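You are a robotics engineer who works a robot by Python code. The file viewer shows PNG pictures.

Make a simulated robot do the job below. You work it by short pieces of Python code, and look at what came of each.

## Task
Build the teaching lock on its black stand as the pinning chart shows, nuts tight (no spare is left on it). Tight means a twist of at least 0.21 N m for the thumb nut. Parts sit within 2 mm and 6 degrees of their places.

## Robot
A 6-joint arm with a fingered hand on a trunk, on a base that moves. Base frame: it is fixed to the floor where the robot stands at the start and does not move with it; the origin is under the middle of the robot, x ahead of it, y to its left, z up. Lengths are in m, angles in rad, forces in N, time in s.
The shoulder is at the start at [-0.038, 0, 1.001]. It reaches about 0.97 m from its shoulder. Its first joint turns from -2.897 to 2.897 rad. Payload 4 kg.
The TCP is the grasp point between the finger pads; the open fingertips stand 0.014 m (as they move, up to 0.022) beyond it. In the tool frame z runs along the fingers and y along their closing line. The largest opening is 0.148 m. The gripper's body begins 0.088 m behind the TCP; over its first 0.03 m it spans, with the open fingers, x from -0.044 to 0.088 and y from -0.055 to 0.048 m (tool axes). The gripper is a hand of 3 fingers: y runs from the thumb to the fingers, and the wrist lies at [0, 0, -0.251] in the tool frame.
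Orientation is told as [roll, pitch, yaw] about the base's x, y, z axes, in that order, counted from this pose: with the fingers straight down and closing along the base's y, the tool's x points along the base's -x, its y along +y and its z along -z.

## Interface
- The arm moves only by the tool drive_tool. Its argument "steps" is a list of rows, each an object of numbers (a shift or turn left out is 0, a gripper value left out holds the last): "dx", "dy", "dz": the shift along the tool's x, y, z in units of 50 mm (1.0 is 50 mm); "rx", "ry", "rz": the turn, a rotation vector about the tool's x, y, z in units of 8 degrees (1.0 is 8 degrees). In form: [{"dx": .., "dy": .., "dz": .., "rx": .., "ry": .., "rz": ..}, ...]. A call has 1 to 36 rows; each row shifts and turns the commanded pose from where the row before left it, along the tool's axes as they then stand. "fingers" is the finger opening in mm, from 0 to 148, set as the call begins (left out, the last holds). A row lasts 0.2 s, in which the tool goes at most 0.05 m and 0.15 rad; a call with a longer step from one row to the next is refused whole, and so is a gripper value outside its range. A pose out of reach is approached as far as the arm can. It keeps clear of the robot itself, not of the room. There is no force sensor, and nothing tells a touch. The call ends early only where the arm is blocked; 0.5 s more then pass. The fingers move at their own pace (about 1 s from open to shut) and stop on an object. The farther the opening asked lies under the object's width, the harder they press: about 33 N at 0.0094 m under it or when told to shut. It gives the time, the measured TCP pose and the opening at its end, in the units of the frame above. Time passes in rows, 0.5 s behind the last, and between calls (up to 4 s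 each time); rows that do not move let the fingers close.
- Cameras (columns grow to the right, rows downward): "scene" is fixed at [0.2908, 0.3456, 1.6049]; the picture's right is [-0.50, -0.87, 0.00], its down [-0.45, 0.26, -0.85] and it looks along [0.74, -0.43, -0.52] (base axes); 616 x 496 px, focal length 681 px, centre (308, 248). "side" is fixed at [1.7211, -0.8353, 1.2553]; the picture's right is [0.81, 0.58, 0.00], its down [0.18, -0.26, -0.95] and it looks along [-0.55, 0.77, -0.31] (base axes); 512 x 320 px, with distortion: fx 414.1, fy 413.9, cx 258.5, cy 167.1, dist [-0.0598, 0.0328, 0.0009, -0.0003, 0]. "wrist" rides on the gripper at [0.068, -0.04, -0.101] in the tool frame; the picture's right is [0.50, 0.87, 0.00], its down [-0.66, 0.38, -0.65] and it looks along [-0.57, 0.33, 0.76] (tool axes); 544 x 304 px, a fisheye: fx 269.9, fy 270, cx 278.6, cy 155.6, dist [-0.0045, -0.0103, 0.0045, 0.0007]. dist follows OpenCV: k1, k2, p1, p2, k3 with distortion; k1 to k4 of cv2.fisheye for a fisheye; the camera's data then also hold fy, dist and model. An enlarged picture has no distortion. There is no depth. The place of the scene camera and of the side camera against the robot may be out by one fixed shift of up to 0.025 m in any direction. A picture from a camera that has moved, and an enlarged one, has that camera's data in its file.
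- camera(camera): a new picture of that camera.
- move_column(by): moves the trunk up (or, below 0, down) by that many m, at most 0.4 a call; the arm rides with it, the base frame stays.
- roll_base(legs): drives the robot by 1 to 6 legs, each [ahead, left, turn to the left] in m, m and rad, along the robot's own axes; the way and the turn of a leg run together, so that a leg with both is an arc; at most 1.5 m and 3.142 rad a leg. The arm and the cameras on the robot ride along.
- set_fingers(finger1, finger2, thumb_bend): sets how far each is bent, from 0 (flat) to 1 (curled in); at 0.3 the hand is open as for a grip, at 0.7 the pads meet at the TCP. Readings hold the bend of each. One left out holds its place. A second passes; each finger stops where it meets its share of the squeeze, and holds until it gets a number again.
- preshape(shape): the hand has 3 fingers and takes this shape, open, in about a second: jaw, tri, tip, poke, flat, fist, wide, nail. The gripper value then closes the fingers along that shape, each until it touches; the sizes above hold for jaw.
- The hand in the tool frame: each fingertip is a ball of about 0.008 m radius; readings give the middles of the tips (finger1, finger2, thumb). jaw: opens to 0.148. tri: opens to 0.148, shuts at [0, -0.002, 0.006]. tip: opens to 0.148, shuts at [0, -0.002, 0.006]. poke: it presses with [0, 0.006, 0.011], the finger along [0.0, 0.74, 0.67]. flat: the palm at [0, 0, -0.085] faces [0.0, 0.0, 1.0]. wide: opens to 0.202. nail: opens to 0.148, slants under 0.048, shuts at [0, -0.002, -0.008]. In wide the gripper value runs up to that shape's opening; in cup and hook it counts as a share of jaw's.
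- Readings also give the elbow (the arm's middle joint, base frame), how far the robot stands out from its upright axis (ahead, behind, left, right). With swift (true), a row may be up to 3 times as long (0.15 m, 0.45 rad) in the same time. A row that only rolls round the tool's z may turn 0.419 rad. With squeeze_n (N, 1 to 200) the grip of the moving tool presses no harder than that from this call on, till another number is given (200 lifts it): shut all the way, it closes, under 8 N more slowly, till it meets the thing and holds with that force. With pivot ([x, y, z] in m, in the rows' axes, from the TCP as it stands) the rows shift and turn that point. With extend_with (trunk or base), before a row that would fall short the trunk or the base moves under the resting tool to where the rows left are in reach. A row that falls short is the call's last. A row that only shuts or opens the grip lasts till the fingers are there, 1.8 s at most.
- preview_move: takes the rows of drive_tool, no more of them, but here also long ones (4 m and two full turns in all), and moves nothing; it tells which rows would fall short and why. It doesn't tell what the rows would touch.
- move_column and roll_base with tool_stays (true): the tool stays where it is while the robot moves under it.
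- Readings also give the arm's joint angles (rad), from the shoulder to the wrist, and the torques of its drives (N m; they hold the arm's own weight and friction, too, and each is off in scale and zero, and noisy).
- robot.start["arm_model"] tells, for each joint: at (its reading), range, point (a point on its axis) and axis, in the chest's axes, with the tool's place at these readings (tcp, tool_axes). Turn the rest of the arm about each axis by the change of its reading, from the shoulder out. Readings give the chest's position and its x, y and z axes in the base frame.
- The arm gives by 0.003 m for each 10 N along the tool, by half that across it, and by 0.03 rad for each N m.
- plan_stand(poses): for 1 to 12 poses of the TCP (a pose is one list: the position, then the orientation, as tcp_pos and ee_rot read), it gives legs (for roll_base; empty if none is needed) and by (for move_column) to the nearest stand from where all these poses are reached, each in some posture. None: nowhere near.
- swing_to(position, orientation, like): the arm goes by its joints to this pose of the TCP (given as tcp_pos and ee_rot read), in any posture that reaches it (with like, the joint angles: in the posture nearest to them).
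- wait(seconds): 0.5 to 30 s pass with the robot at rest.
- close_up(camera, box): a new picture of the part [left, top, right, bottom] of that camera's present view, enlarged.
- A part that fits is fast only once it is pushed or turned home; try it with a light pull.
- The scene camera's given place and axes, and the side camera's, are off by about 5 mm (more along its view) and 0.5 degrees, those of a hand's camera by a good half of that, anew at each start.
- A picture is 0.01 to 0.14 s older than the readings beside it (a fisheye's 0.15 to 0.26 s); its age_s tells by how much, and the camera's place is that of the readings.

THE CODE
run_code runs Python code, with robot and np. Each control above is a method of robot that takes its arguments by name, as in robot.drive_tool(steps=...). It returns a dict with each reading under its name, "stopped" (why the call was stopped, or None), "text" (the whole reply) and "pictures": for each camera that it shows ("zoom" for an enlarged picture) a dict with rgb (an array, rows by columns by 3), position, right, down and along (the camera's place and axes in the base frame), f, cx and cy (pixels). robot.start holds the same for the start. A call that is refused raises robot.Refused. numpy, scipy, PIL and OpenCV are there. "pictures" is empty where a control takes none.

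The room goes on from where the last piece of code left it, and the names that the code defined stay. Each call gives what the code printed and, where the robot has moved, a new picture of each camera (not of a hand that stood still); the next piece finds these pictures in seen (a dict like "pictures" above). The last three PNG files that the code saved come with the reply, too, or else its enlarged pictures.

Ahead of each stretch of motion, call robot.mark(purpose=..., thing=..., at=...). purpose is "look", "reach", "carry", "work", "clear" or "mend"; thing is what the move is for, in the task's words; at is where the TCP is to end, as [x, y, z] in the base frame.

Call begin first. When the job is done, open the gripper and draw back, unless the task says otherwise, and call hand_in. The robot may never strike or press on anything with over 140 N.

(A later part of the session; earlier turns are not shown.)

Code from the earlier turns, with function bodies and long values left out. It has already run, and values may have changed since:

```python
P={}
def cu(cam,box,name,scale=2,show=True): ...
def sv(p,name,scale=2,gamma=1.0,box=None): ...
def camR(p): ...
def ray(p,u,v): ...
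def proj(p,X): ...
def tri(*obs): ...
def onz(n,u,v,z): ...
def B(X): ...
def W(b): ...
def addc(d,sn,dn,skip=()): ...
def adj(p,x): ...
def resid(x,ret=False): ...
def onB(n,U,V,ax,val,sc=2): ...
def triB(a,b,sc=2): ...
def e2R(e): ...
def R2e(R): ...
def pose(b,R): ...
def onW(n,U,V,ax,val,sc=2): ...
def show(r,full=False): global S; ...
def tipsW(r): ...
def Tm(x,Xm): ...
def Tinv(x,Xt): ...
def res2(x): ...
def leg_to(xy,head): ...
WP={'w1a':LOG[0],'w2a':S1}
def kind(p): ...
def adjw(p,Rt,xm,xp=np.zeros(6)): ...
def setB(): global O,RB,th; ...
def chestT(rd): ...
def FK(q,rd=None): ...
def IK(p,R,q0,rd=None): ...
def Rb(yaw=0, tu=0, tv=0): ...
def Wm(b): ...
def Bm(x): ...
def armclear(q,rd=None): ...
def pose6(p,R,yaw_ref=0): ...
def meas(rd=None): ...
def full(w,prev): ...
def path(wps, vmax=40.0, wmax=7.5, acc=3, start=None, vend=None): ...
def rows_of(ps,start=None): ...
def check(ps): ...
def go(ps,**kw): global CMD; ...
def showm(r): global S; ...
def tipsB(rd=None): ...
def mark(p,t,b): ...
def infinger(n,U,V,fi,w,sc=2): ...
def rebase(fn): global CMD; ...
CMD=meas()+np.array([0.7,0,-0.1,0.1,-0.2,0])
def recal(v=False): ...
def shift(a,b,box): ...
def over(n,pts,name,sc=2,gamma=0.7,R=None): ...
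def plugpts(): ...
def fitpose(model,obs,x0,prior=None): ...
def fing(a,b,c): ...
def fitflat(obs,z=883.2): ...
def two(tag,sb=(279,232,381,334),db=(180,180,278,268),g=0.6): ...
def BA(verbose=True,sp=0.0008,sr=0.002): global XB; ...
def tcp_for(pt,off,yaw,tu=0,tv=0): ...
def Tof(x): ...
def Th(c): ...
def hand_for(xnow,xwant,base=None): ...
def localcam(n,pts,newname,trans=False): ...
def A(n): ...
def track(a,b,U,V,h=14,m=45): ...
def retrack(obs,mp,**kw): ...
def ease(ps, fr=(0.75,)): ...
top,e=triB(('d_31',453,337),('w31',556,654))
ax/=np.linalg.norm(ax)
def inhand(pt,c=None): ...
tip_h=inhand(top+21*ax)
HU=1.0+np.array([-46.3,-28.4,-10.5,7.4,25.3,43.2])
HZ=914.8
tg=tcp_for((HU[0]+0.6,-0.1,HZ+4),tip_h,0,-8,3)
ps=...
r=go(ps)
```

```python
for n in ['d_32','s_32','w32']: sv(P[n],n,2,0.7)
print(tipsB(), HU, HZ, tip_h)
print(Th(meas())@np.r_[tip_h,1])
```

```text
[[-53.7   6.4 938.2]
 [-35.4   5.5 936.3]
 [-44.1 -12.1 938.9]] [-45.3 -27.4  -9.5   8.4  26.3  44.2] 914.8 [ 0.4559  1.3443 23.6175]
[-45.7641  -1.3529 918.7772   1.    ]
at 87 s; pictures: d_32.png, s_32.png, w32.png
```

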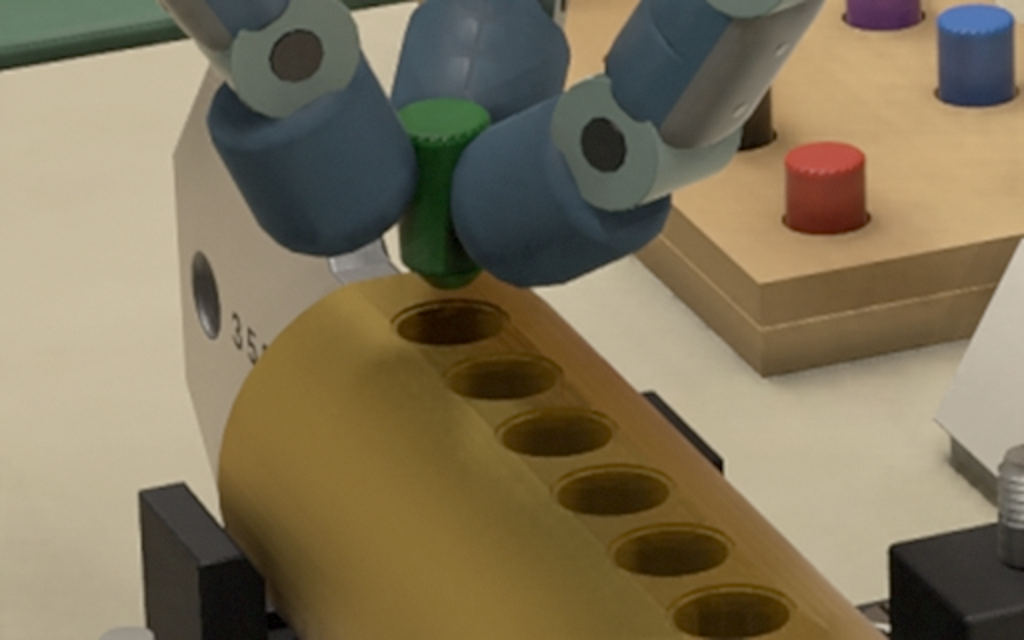

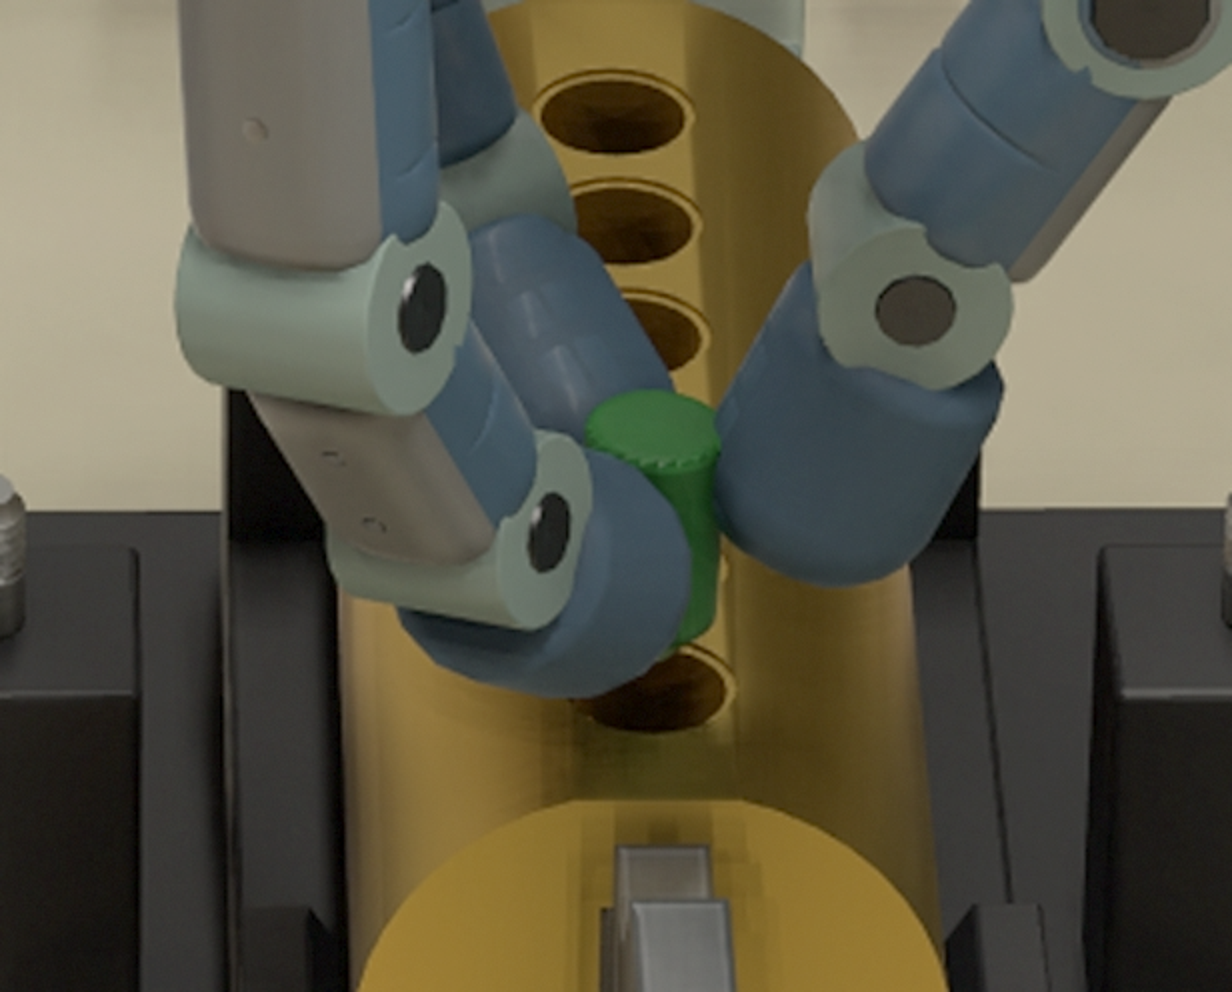

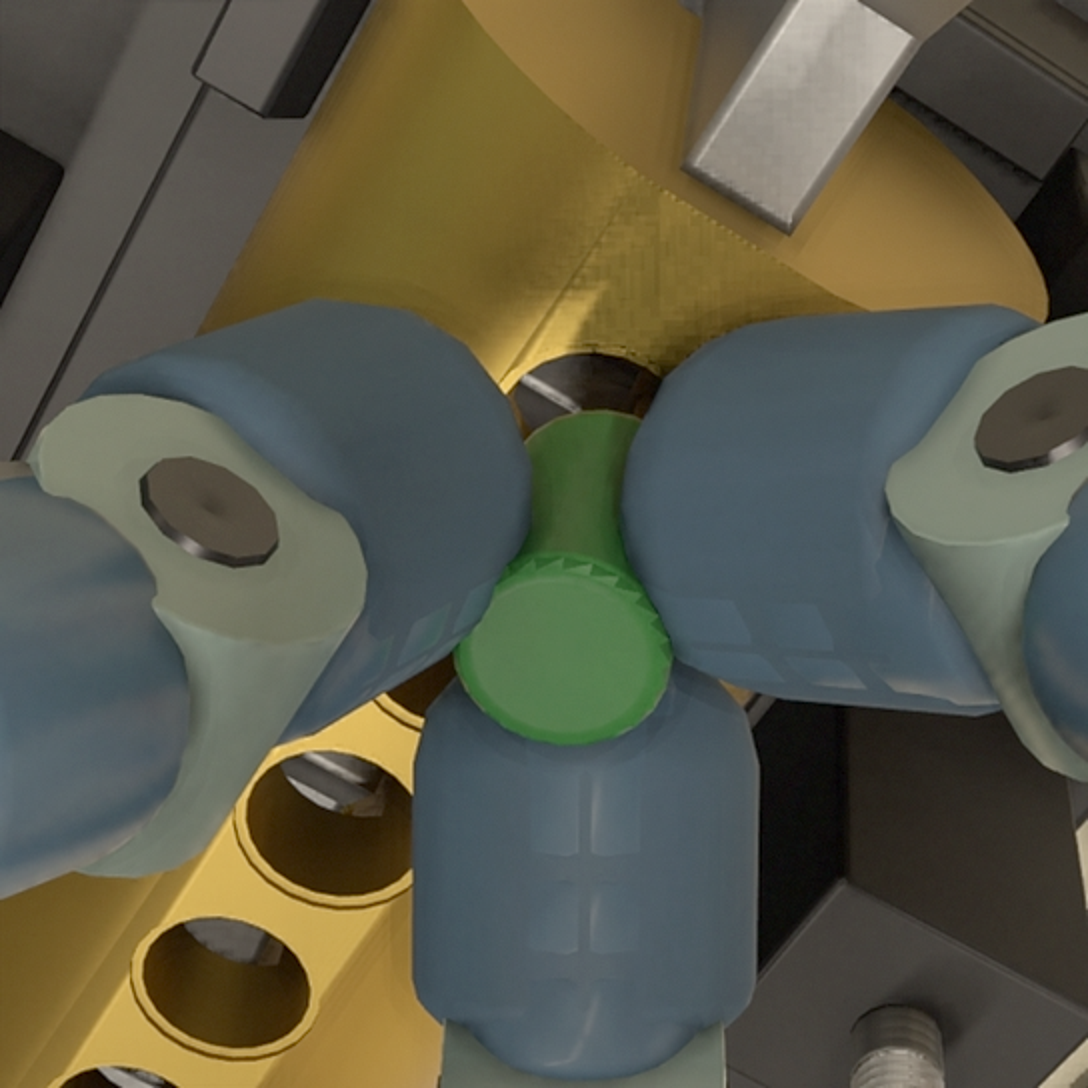

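```python
print(triB(('d_32',443,120),('s_32',654,427)))
print(triB(('d_32',450,321),('s_32',655,687)))
print(triB(('w32',564,648),('s_32',654,427)),triB(('w32',564,648),('d_32',443,120)))
for U,V in [(450,321),(502,376),(556,433),(612,489),(671,550),(731,612)]: print(onB('d_32',U,V,2,914.8))
for U,V in [(655,687),(622,222),(613,112)]: print(onB('s_32',U,V,2,914.8))
for U,V in [(331,824),(226,988)]: print(onB('w32',U,V,2,914.8))
print(onB('d_32',445,287,0,-45.5),onB('d_32',443,120,0,-45.5))
```

```text
(array([-45.5,   0. , 940.8]), np.float64(0.03))
(array([-45.5,  -0.4, 914.9]), np.float64(0.18))
(array([-44.8,  -0.5, 940.1]), np.float64(0.56)) (array([-45.3,  -0.6, 940.8]), np.float64(0.56))
[-45.7  -0.2 914.8]
[-27.4  -0.3 914.8]
[ -9.1  -0.5 914.8]
[  8.3  -0.4 914.8]
[ 26.6  -0.4 914.8]
[ 44.5  -0.4 914.8]
[-45.5  -0.6 914.8]
[ 26.4  -0.3 914.8]
[ 44.5  -0.1 914.8]
[ -8.6  -1.7 914.8]
[  9.7  -1.3 914.8]
[-45.5  -0.7 919.4] [-45.5  -0.  940.8]
at 87 s; pictures: none, as the robot has not moved
```

```python
b=CMD.copy();b[2]-=11
mark('carry','green pin into hole 1',b)
r=go(ease(path([b],vmax=5,acc=2)))
cu('side',[195,185,245,220],'d_33',show=False);sv(P['d_33'],'d_33',2,0.7)
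cu('scene',[305,255,355,300],'s_33',show=False);sv(P['s_33'],'s_33',2,0.7)
print(tipsB())
```

```text
t 87.7 stop None  at [-44.    1.3 932.    0.1  -7.7   3.1] err [-1.  -0.5  0.7  0.1  0.3  0.1] open 0.0109 bend [0.69, 0.69, 0.67] q [-0.328, 0.426, 0.0, 2.211, 0.127, 0.552, 0.197] tq [0.14, -12.99, -0.06, -2.4, 0.02, 0.05, 0.04]
[[-53.7   7.2 927.9]
 [-35.4   6.4 926. ]
 [-44.1 -11.2 928.5]]
at 88 s; pictures: scene, wrist, side, d_33.png, s_33.png
```

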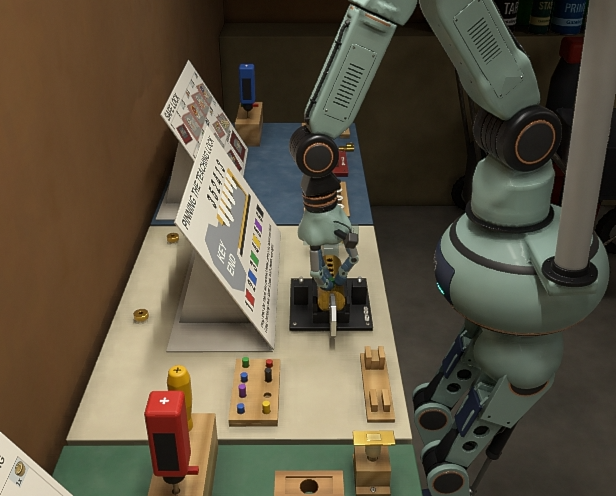

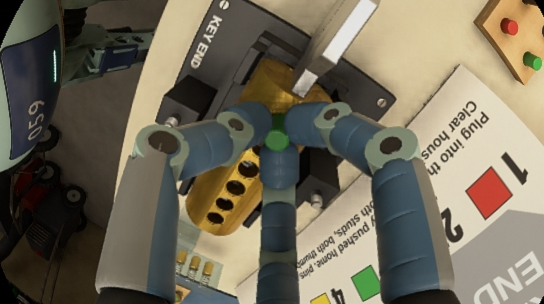

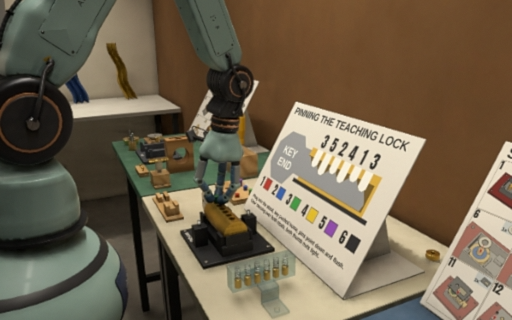

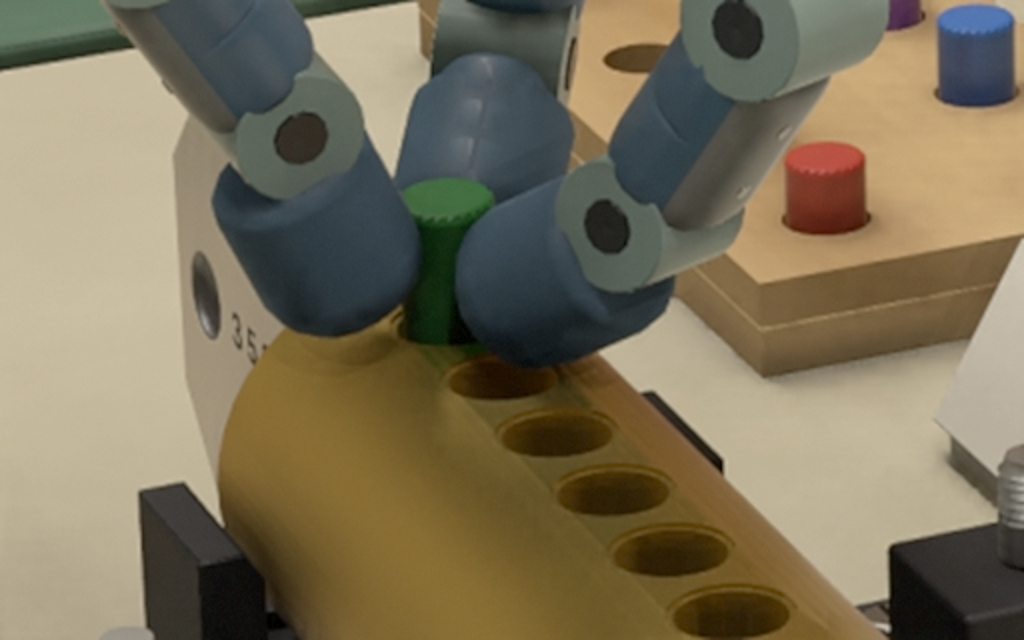

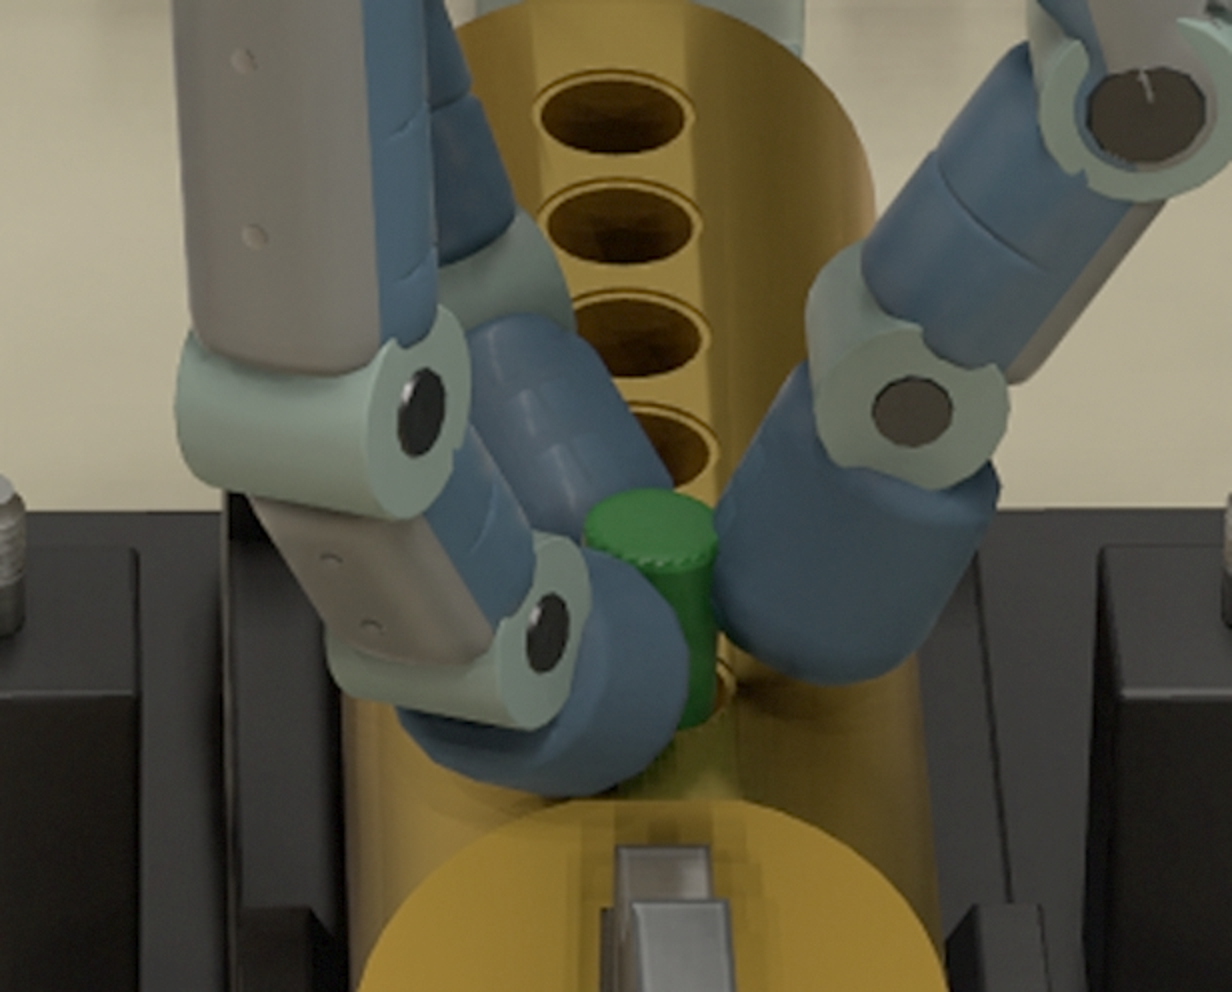

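```python
b=CMD.copy();b1=b.copy();b1[2]+=6
mark('clear','green pin in hole 1',b1)
r=go([b,b,b1],fingers=24)
cu('side',[195,185,245,220],'d_34',show=False);sv(P['d_34'],'d_34',2,0.7)
cu('scene',[305,255,355,300],'s_34',show=False);sv(P['s_34'],'s_34',2,0.7)
print(tipsB())
```

```text
t 89.4 stop None  at [-44.5   0.9 937.2   0.1  -7.7   3.1] err [-1.5 -0.9 -0.1  0.1  0.3  0.1] open 0.0259 bend [0.64, 0.61, 0.63] q [-0.33, 0.414, 0.0, 2.21, 0.124, 0.564, 0.201] tq [-0.2, -12.73, -0.06, -2.48, 0.03, 0.3, -0.03]
[[-61.5   9.7 930.4]
 [-24.8  11.5 927.4]
 [-44.9 -19.  933.7]]
at 89 s; pictures: scene, wrist, side, d_34.png, s_34.png
```

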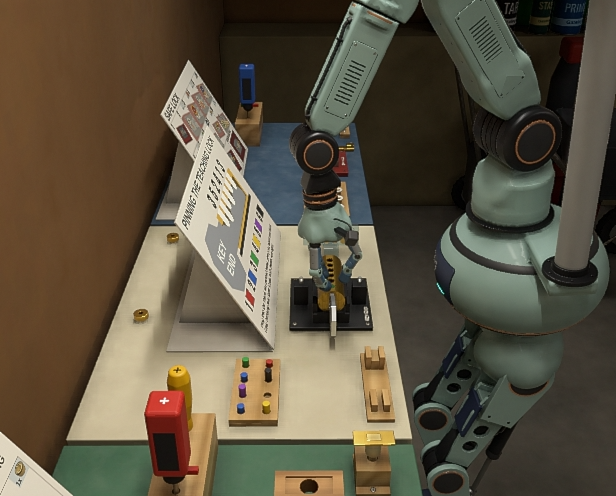

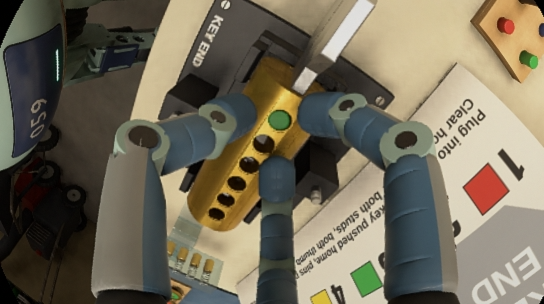

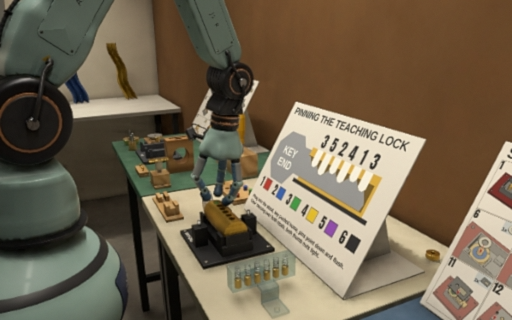

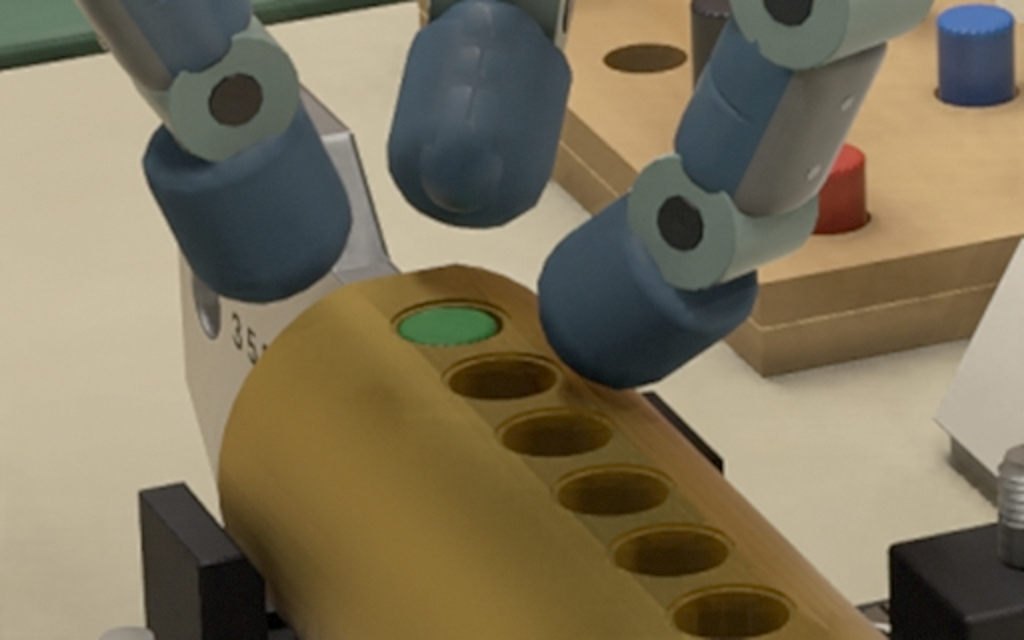

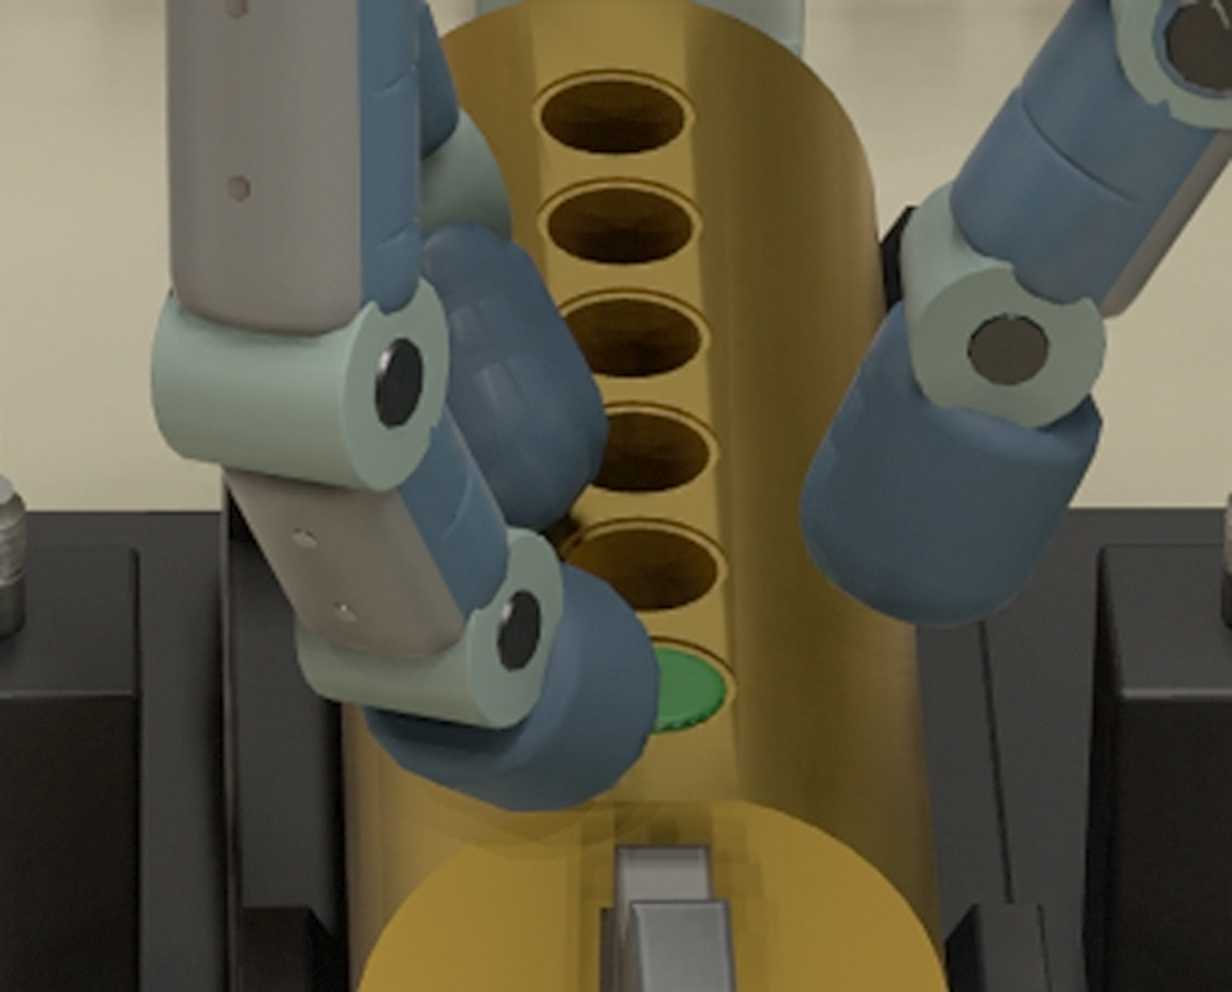

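```python
PIN=dict(purple=(-264.9,149.8,872.1),yellow=(-300.8,110,869.7),blueK=(-300.8,149.9,864.9),blue2=(-229.1,149.8,864.9),red=(-193.1,109.9,862.3),greenB=(-193.3,149.8,867.3),black=(-229,109.9,874.4))
p=PIN['purple'];b=np.array([p[0]+1.0,p[1]+0.9,884,0,0,0])
ps=ease(path([[-60,15,955,0,-6,2],[-170,85,952,0,-2,1],[-250,142,925,0,0,0],[b[0],b[1],897,0,0,0],b],vmax=40))
check(ps)
mark('reach','purple pin',np.r_[b[:2],872])
r=go(ps)
def wpic(name,box=(215,70,335,190),g=0.7):
    cu('wrist',list(box),name,show=False);WP[name]=S;sv(P[name],name,2,g)
wpic('w35')
cu('side',[205,170,255,205],'d_35',show=False);sv(P['d_35'],'d_35',2,0.7)
cu('scene',[220,355,275,410],'s_35',show=False);sv(P['s_35'],'s_35',2,0.7)
print(tipsB())
```

```text
[-49.7   7.2 946.9   0.   -7.1   2.5] [-0.35  0.4   2.19  0.1   0.59  0.24]  234
[-68.2  20.8 955.    0.   -5.5   1.8] [-0.39  0.4   2.14  0.06  0.61  0.32]  232
[-100.6   41.6  954.5    0.    -4.     1.5] [-0.45  0.45  2.05  0.04  0.63  0.41]  219
[-133.5   61.7  953.6    0.    -3.     1.3] [-0.5   0.5   1.95  0.01  0.66  0.48]  205
[-166.    82.3  952.2    0.    -2.1    1. ] [-0.55  0.56  1.83 -0.01  0.71  0.54]  191
[-197.4  104.3  948.1    0.    -1.2    0.6] [-0.58  0.64  1.71 -0.03  0.75  0.59]  182
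[-227.5  126.2  938.4    0.    -0.3    0.2] [-0.61  0.72  1.57 -0.05  0.79  0.63]  176
[-254.8  145.1  919.7    0.     0.     0. ] [-0.63  0.82  1.43 -0.06  0.83  0.66]  172
[-263.9  150.7  896.8    0.     0.     0. ] [-0.64  0.88  1.38 -0.06  0.82  0.67]  168
[-263.9  150.7  887.2    0.     0.     0. ] [-0.64  0.9   1.38 -0.06  0.81  0.67]  165
[-263.9  150.7  884.     0.     0.     0. ] [-0.64  0.9   1.38 -0.06  0.8   0.67]  165
t 92.0 stop None  at [-265.5  150.1  883.9   -0.    -0.1    0. ] err [-1.6 -0.6 -0.1 -0.  -0.1  0. ] open 0.0254 bend [0.64, 0.63, 0.63] q [-0.642, 0.906, 0.0, 1.377, -0.063, 0.801, 0.67] tq [-0.67, -21.36, -0.06, -3.66, -0.02, -0.13, 0.01]
[[-282.1  159.8  877.4]
 [-248.   160.2  878.1]
 [-265.7  130.8  877.8]]
at 92 s; pictures: scene, wrist, side, w35.png, d_35.png, s_35.png
```

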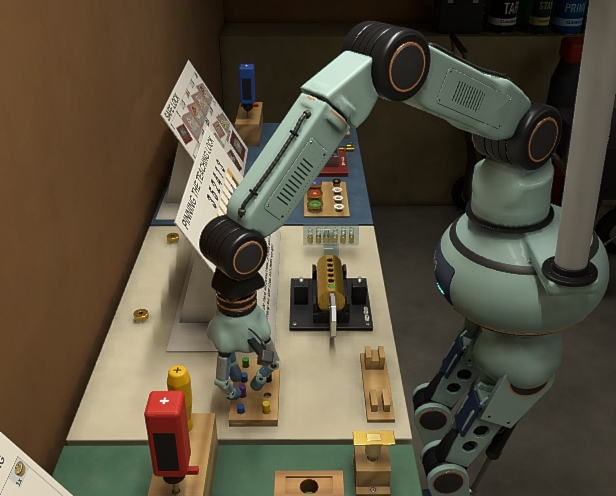

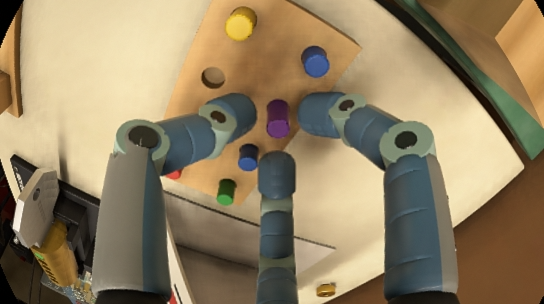

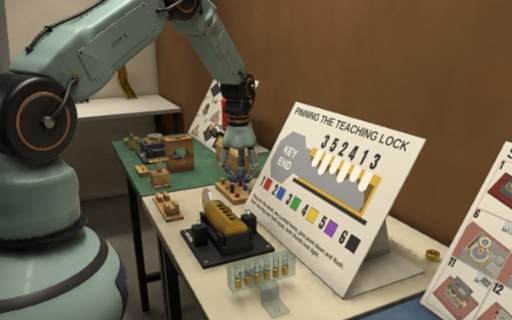

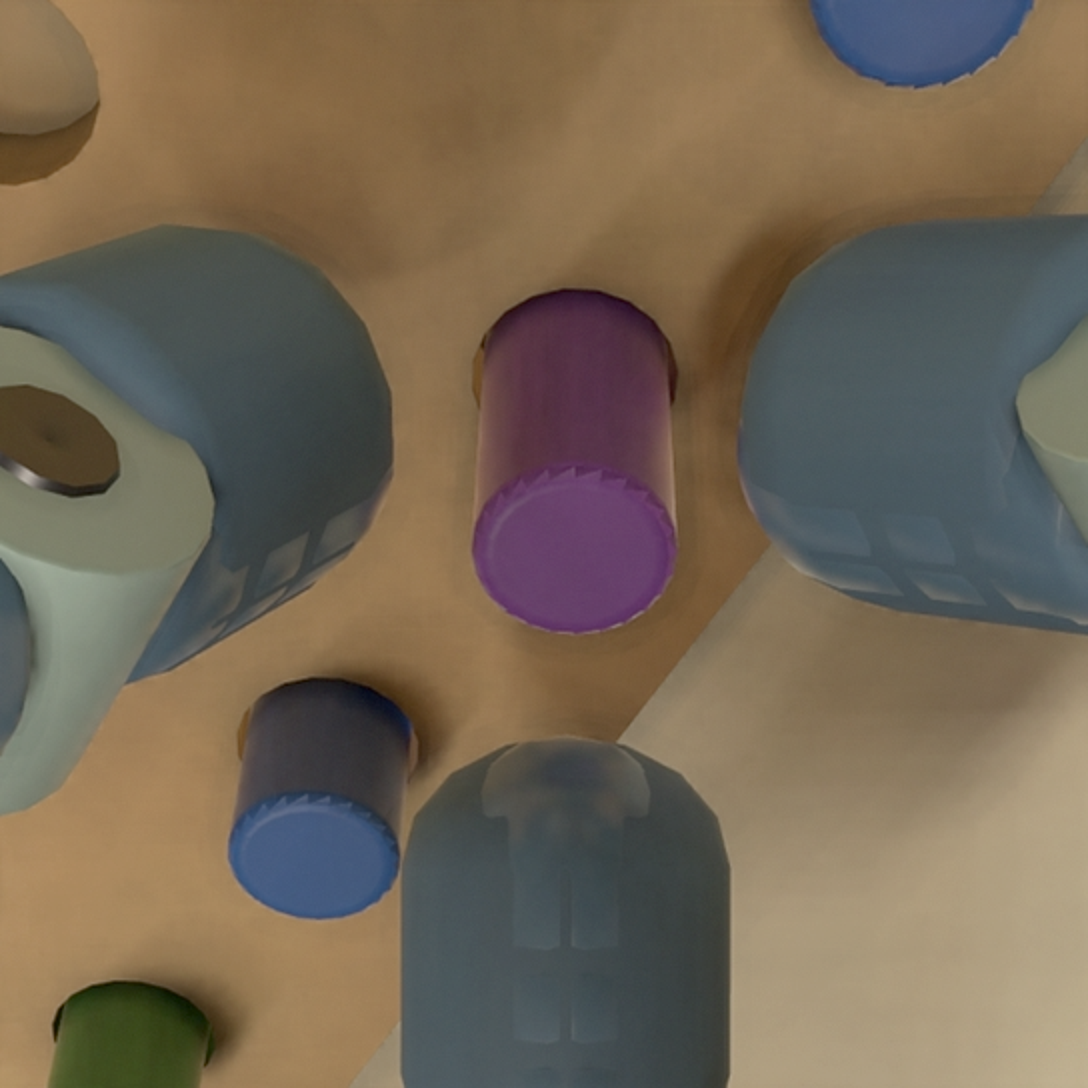

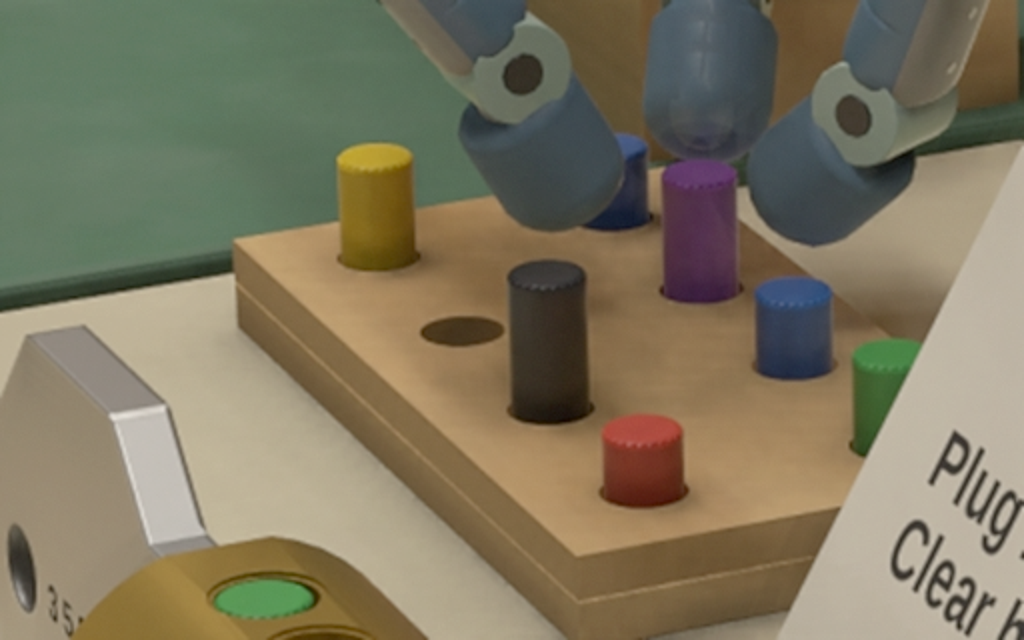

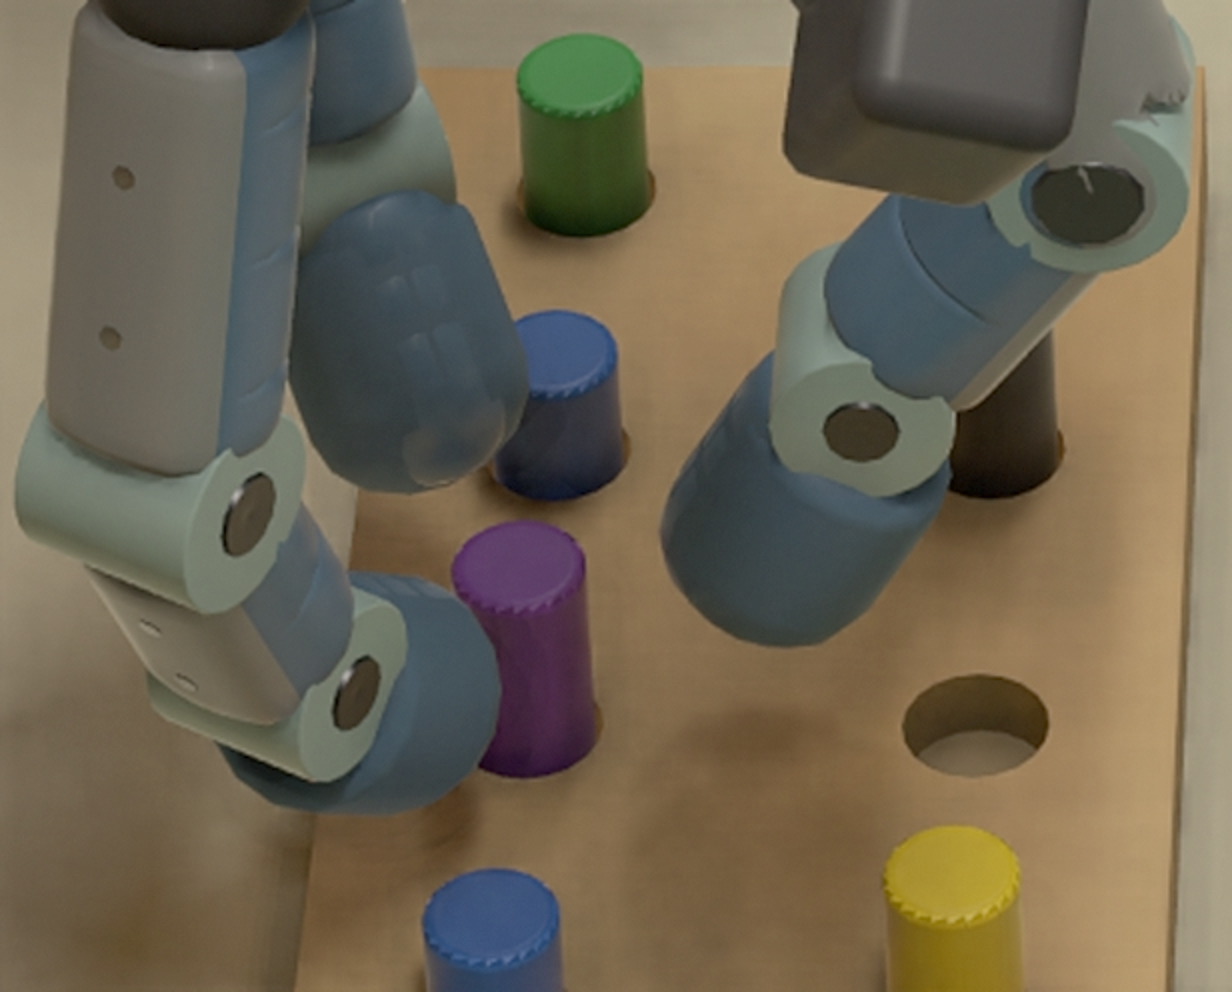

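```python
def wtool(n,U,V,zt):
    # point on the wrist ray with tool z = zt (mm), in tool frame
    o,d=ray(A(n),U/2,V/2);rd=WP[n];R_=e2R(rd['ee_rot']);o=R_.T@(o-np.array(rd['tcp_pos']))*1000;d=R_.T@d
    return np.round(o+d*(zt-o[2])/d[2],2)
print(onB('w35',575,553,2,872.1),triB(('d_35',699,173),('s_35',519,563)))
print(wtool('w35',575,553,11.8),wtool('w32',564,648,1.9))
# fingertip balls in w35
print(np.array(S['fingertips'])*1000)
over('w35',tipsW(S),'o35',R=10)
```

```text
[-267.   149.   872.1] (array([-265.1,  149.8,  872.3]), np.float64(0.08))
[ 1.47 -1.05 11.8 ] [ 1.36 -1.45  1.9 ]
[[ 16.6   9.7   6.5]
 [-17.5  10.2   5.8]
 [  0.2 -19.3   6.1]]
at 92 s; pictures: o35.png
```

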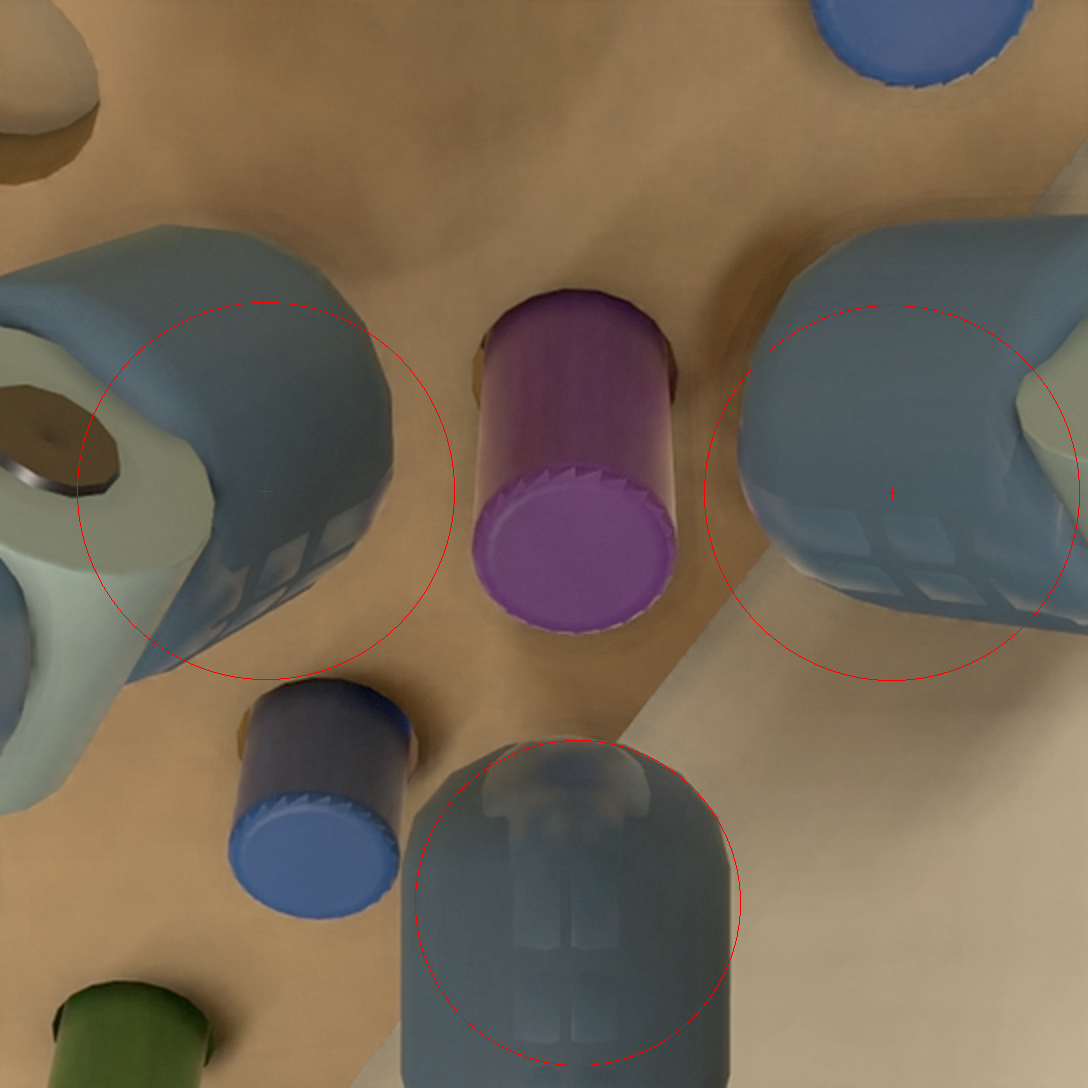

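```python
b=np.array([-264.1,151.1,872,0,0,0.])
mark('reach','purple pin',b)
r=go(path([b],vmax=7,acc=2))
r=go([b,b,b],fingers=5,squeeze_n=10)
wpic('w36')
cu('side',[205,170,255,205],'d_36',show=False);sv(P['d_36'],'d_36',2,0.7)
cu('scene',[220,355,275,410],'s_36',show=False);sv(P['s_36'],'s_36',2,0.7)
print(S['fingertips'])
```

```text
t 92.9 stop None  at [-265.3  151.5  871.5   -0.    -0.1    0.1] err [-1.2  0.4 -0.5 -0.  -0.1  0.1] open 0.0254 bend [0.64, 0.63, 0.63] q [-0.641, 0.925, 0.0, 1.375, -0.063, 0.782, 0.67] tq [-0.85, -21.06, -0.24, -3.84, -0.07, -0.14, 0.03]
t 94.4 stop None  at [-265.1  151.4  871.5   -0.    -0.1    0.1] err [-1.   0.3 -0.5 -0.  -0.1  0.1] open 0.0093 bend [0.68, 0.69, 0.68] q [-0.641, 0.925, 0.0, 1.377, -0.065, 0.782, 0.67] tq [-1.12, -21.17, -0.1, -3.82, -0.01, -0.12, 0.03]
[[0.0109, 0.0057, 0.0049], [-0.0095, 0.0048, 0.0048], [-0.0001, -0.0107, 0.0046]]
at 94 s; pictures: scene, wrist, side, w36.png, d_36.png, s_36.png
```

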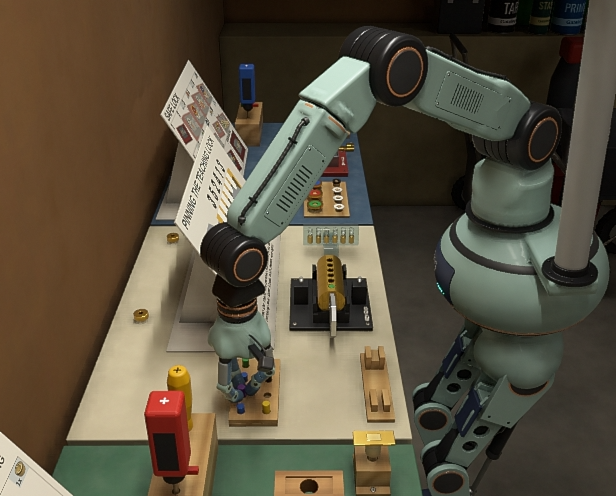

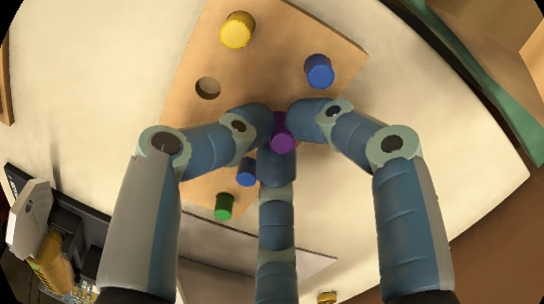

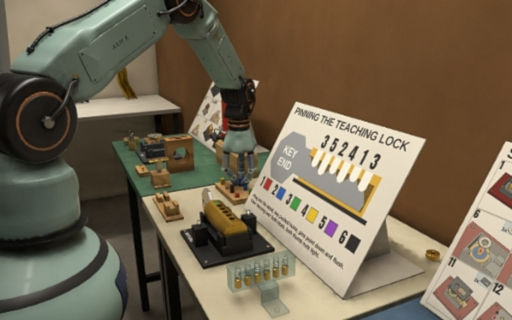

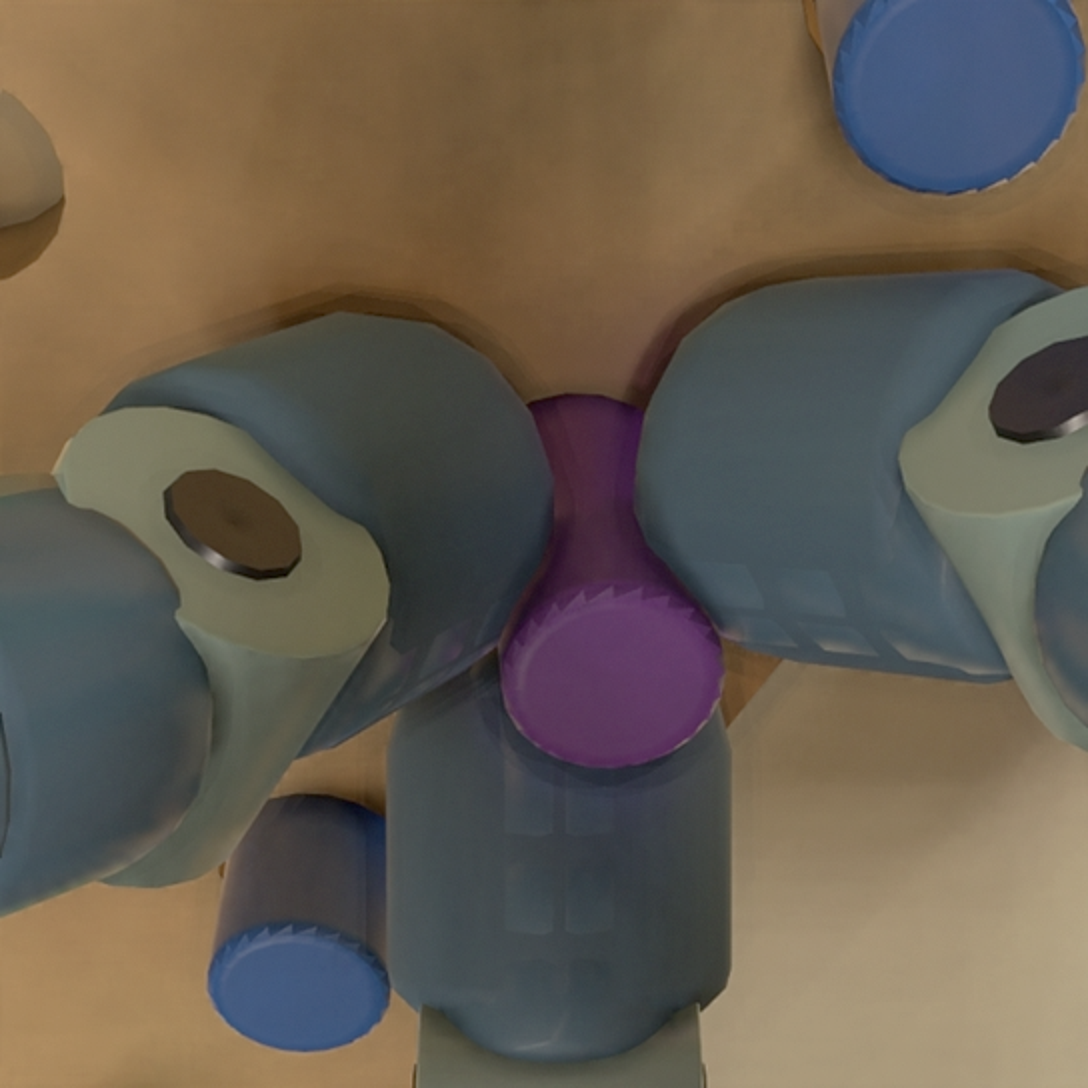

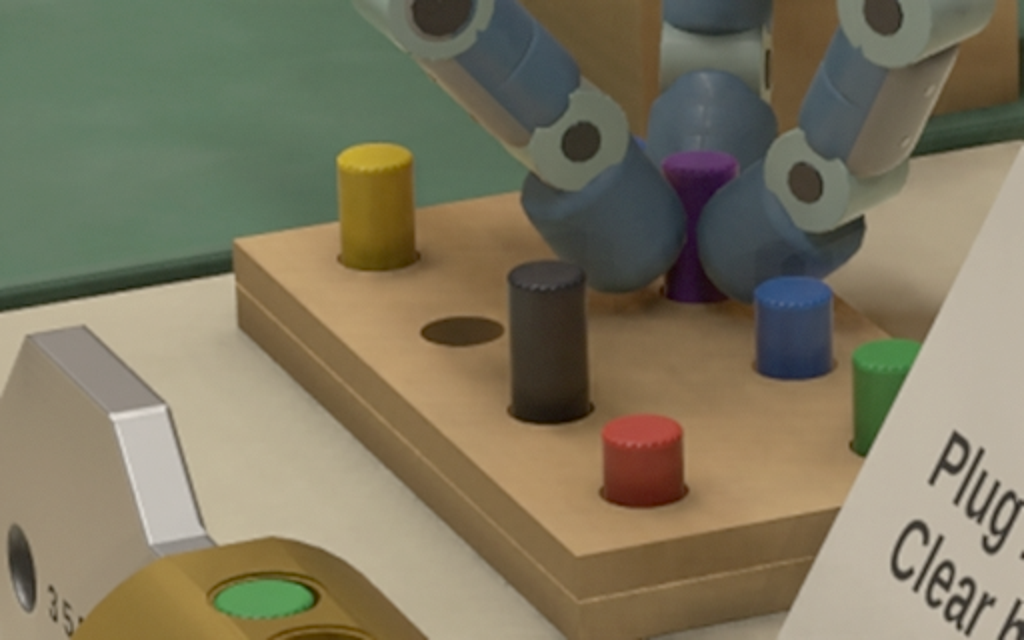

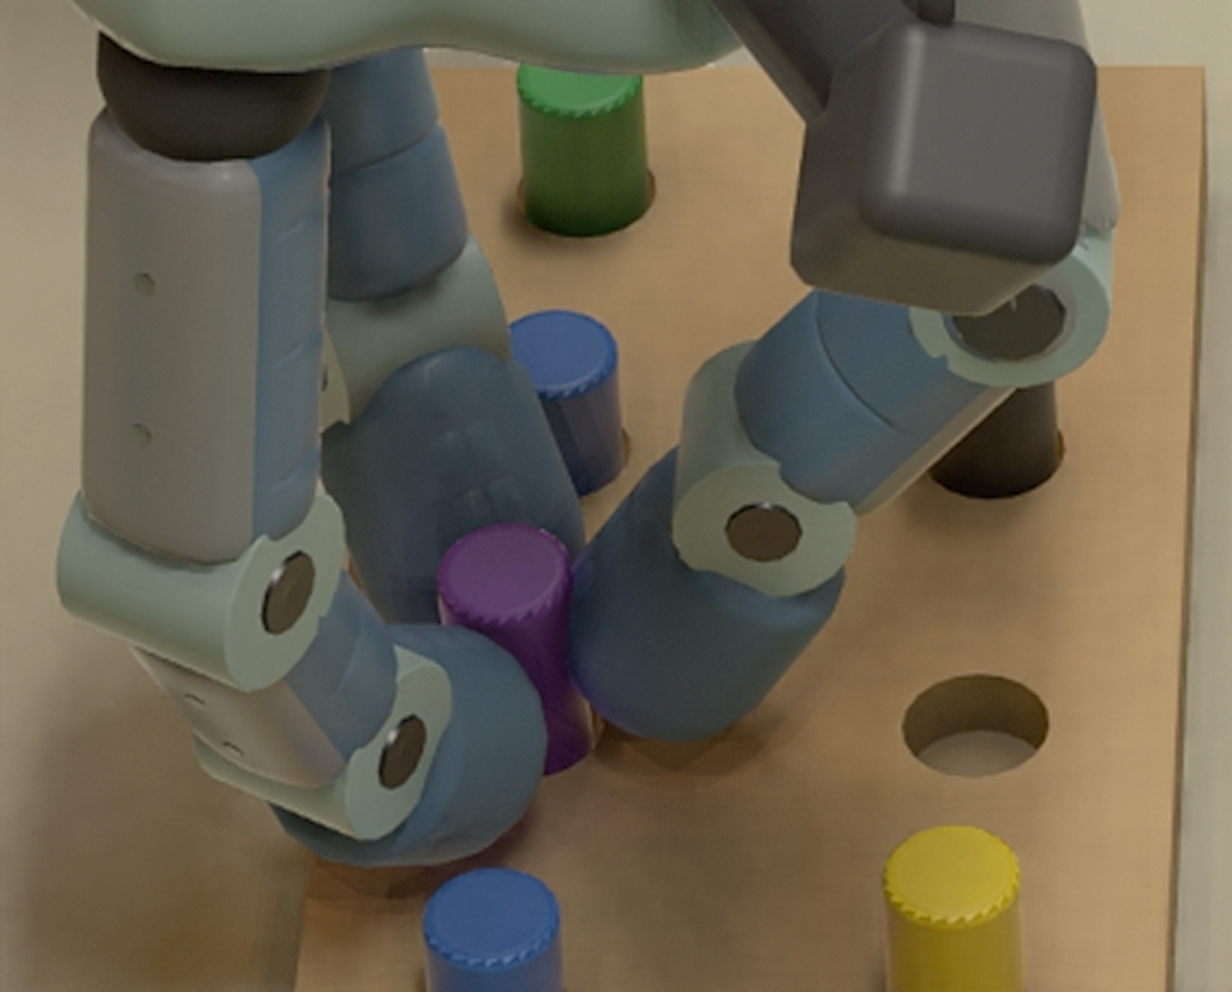

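```python
b0=CMD.copy()
HV=-0.4
HUm=np.array([-45.5,-27.4,-9.3,8.5,26.5,44.5])
b=np.array([HUm[1]+1,HV+1,948,0,0,0])
ps=[b0+[0,0,5,0,0,0],b0+[0,0,13,0,0,0]]
ps+=ease(path([b0+[0,0,30,0,0,0],[-245,138,940,0,0,0],[-170,85,962,0,0,0],[-60,14,964,0,0,0],[b[0],b[1],954,0,0,0],b],vmax=36,start=ps[-1]))
mark('carry','purple pin to hole 2',b)
r=go(ps)
def pics(t,db=(195,185,250,222),sb=(305,252,355,297)):
    wpic('w'+t)
    cu('side',list(db),'d_'+t,show=False);sv(P['d_'+t],'d_'+t,2,0.7)
    cu('scene',list(sb),'s_'+t,show=False);sv(P['s_'+t],'s_'+t,2,0.7)
pics('37')
print(S['fingertips'])
```

```text
t 97.9 stop None  at [-27.5   1.5 948.2  -0.   -0.1   0.1] err [-1.1  0.9  0.2 -0.  -0.1  0.1] open 0.0093 bend [0.67, 0.69, 0.68] q [-0.351, 0.326, 0.0, 2.316, -0.061, 0.429, 0.391] tq [-0.44, -11.82, -0.22, -2.9, -0.12, -0.08, 0.07]
[[0.0109, 0.0057, 0.0049], [-0.0088, 0.0051, 0.0052], [-0.0001, -0.0107, 0.0046]]
at 98 s; pictures: scene, wrist, side, w37.png, d_37.png, s_37.png
```

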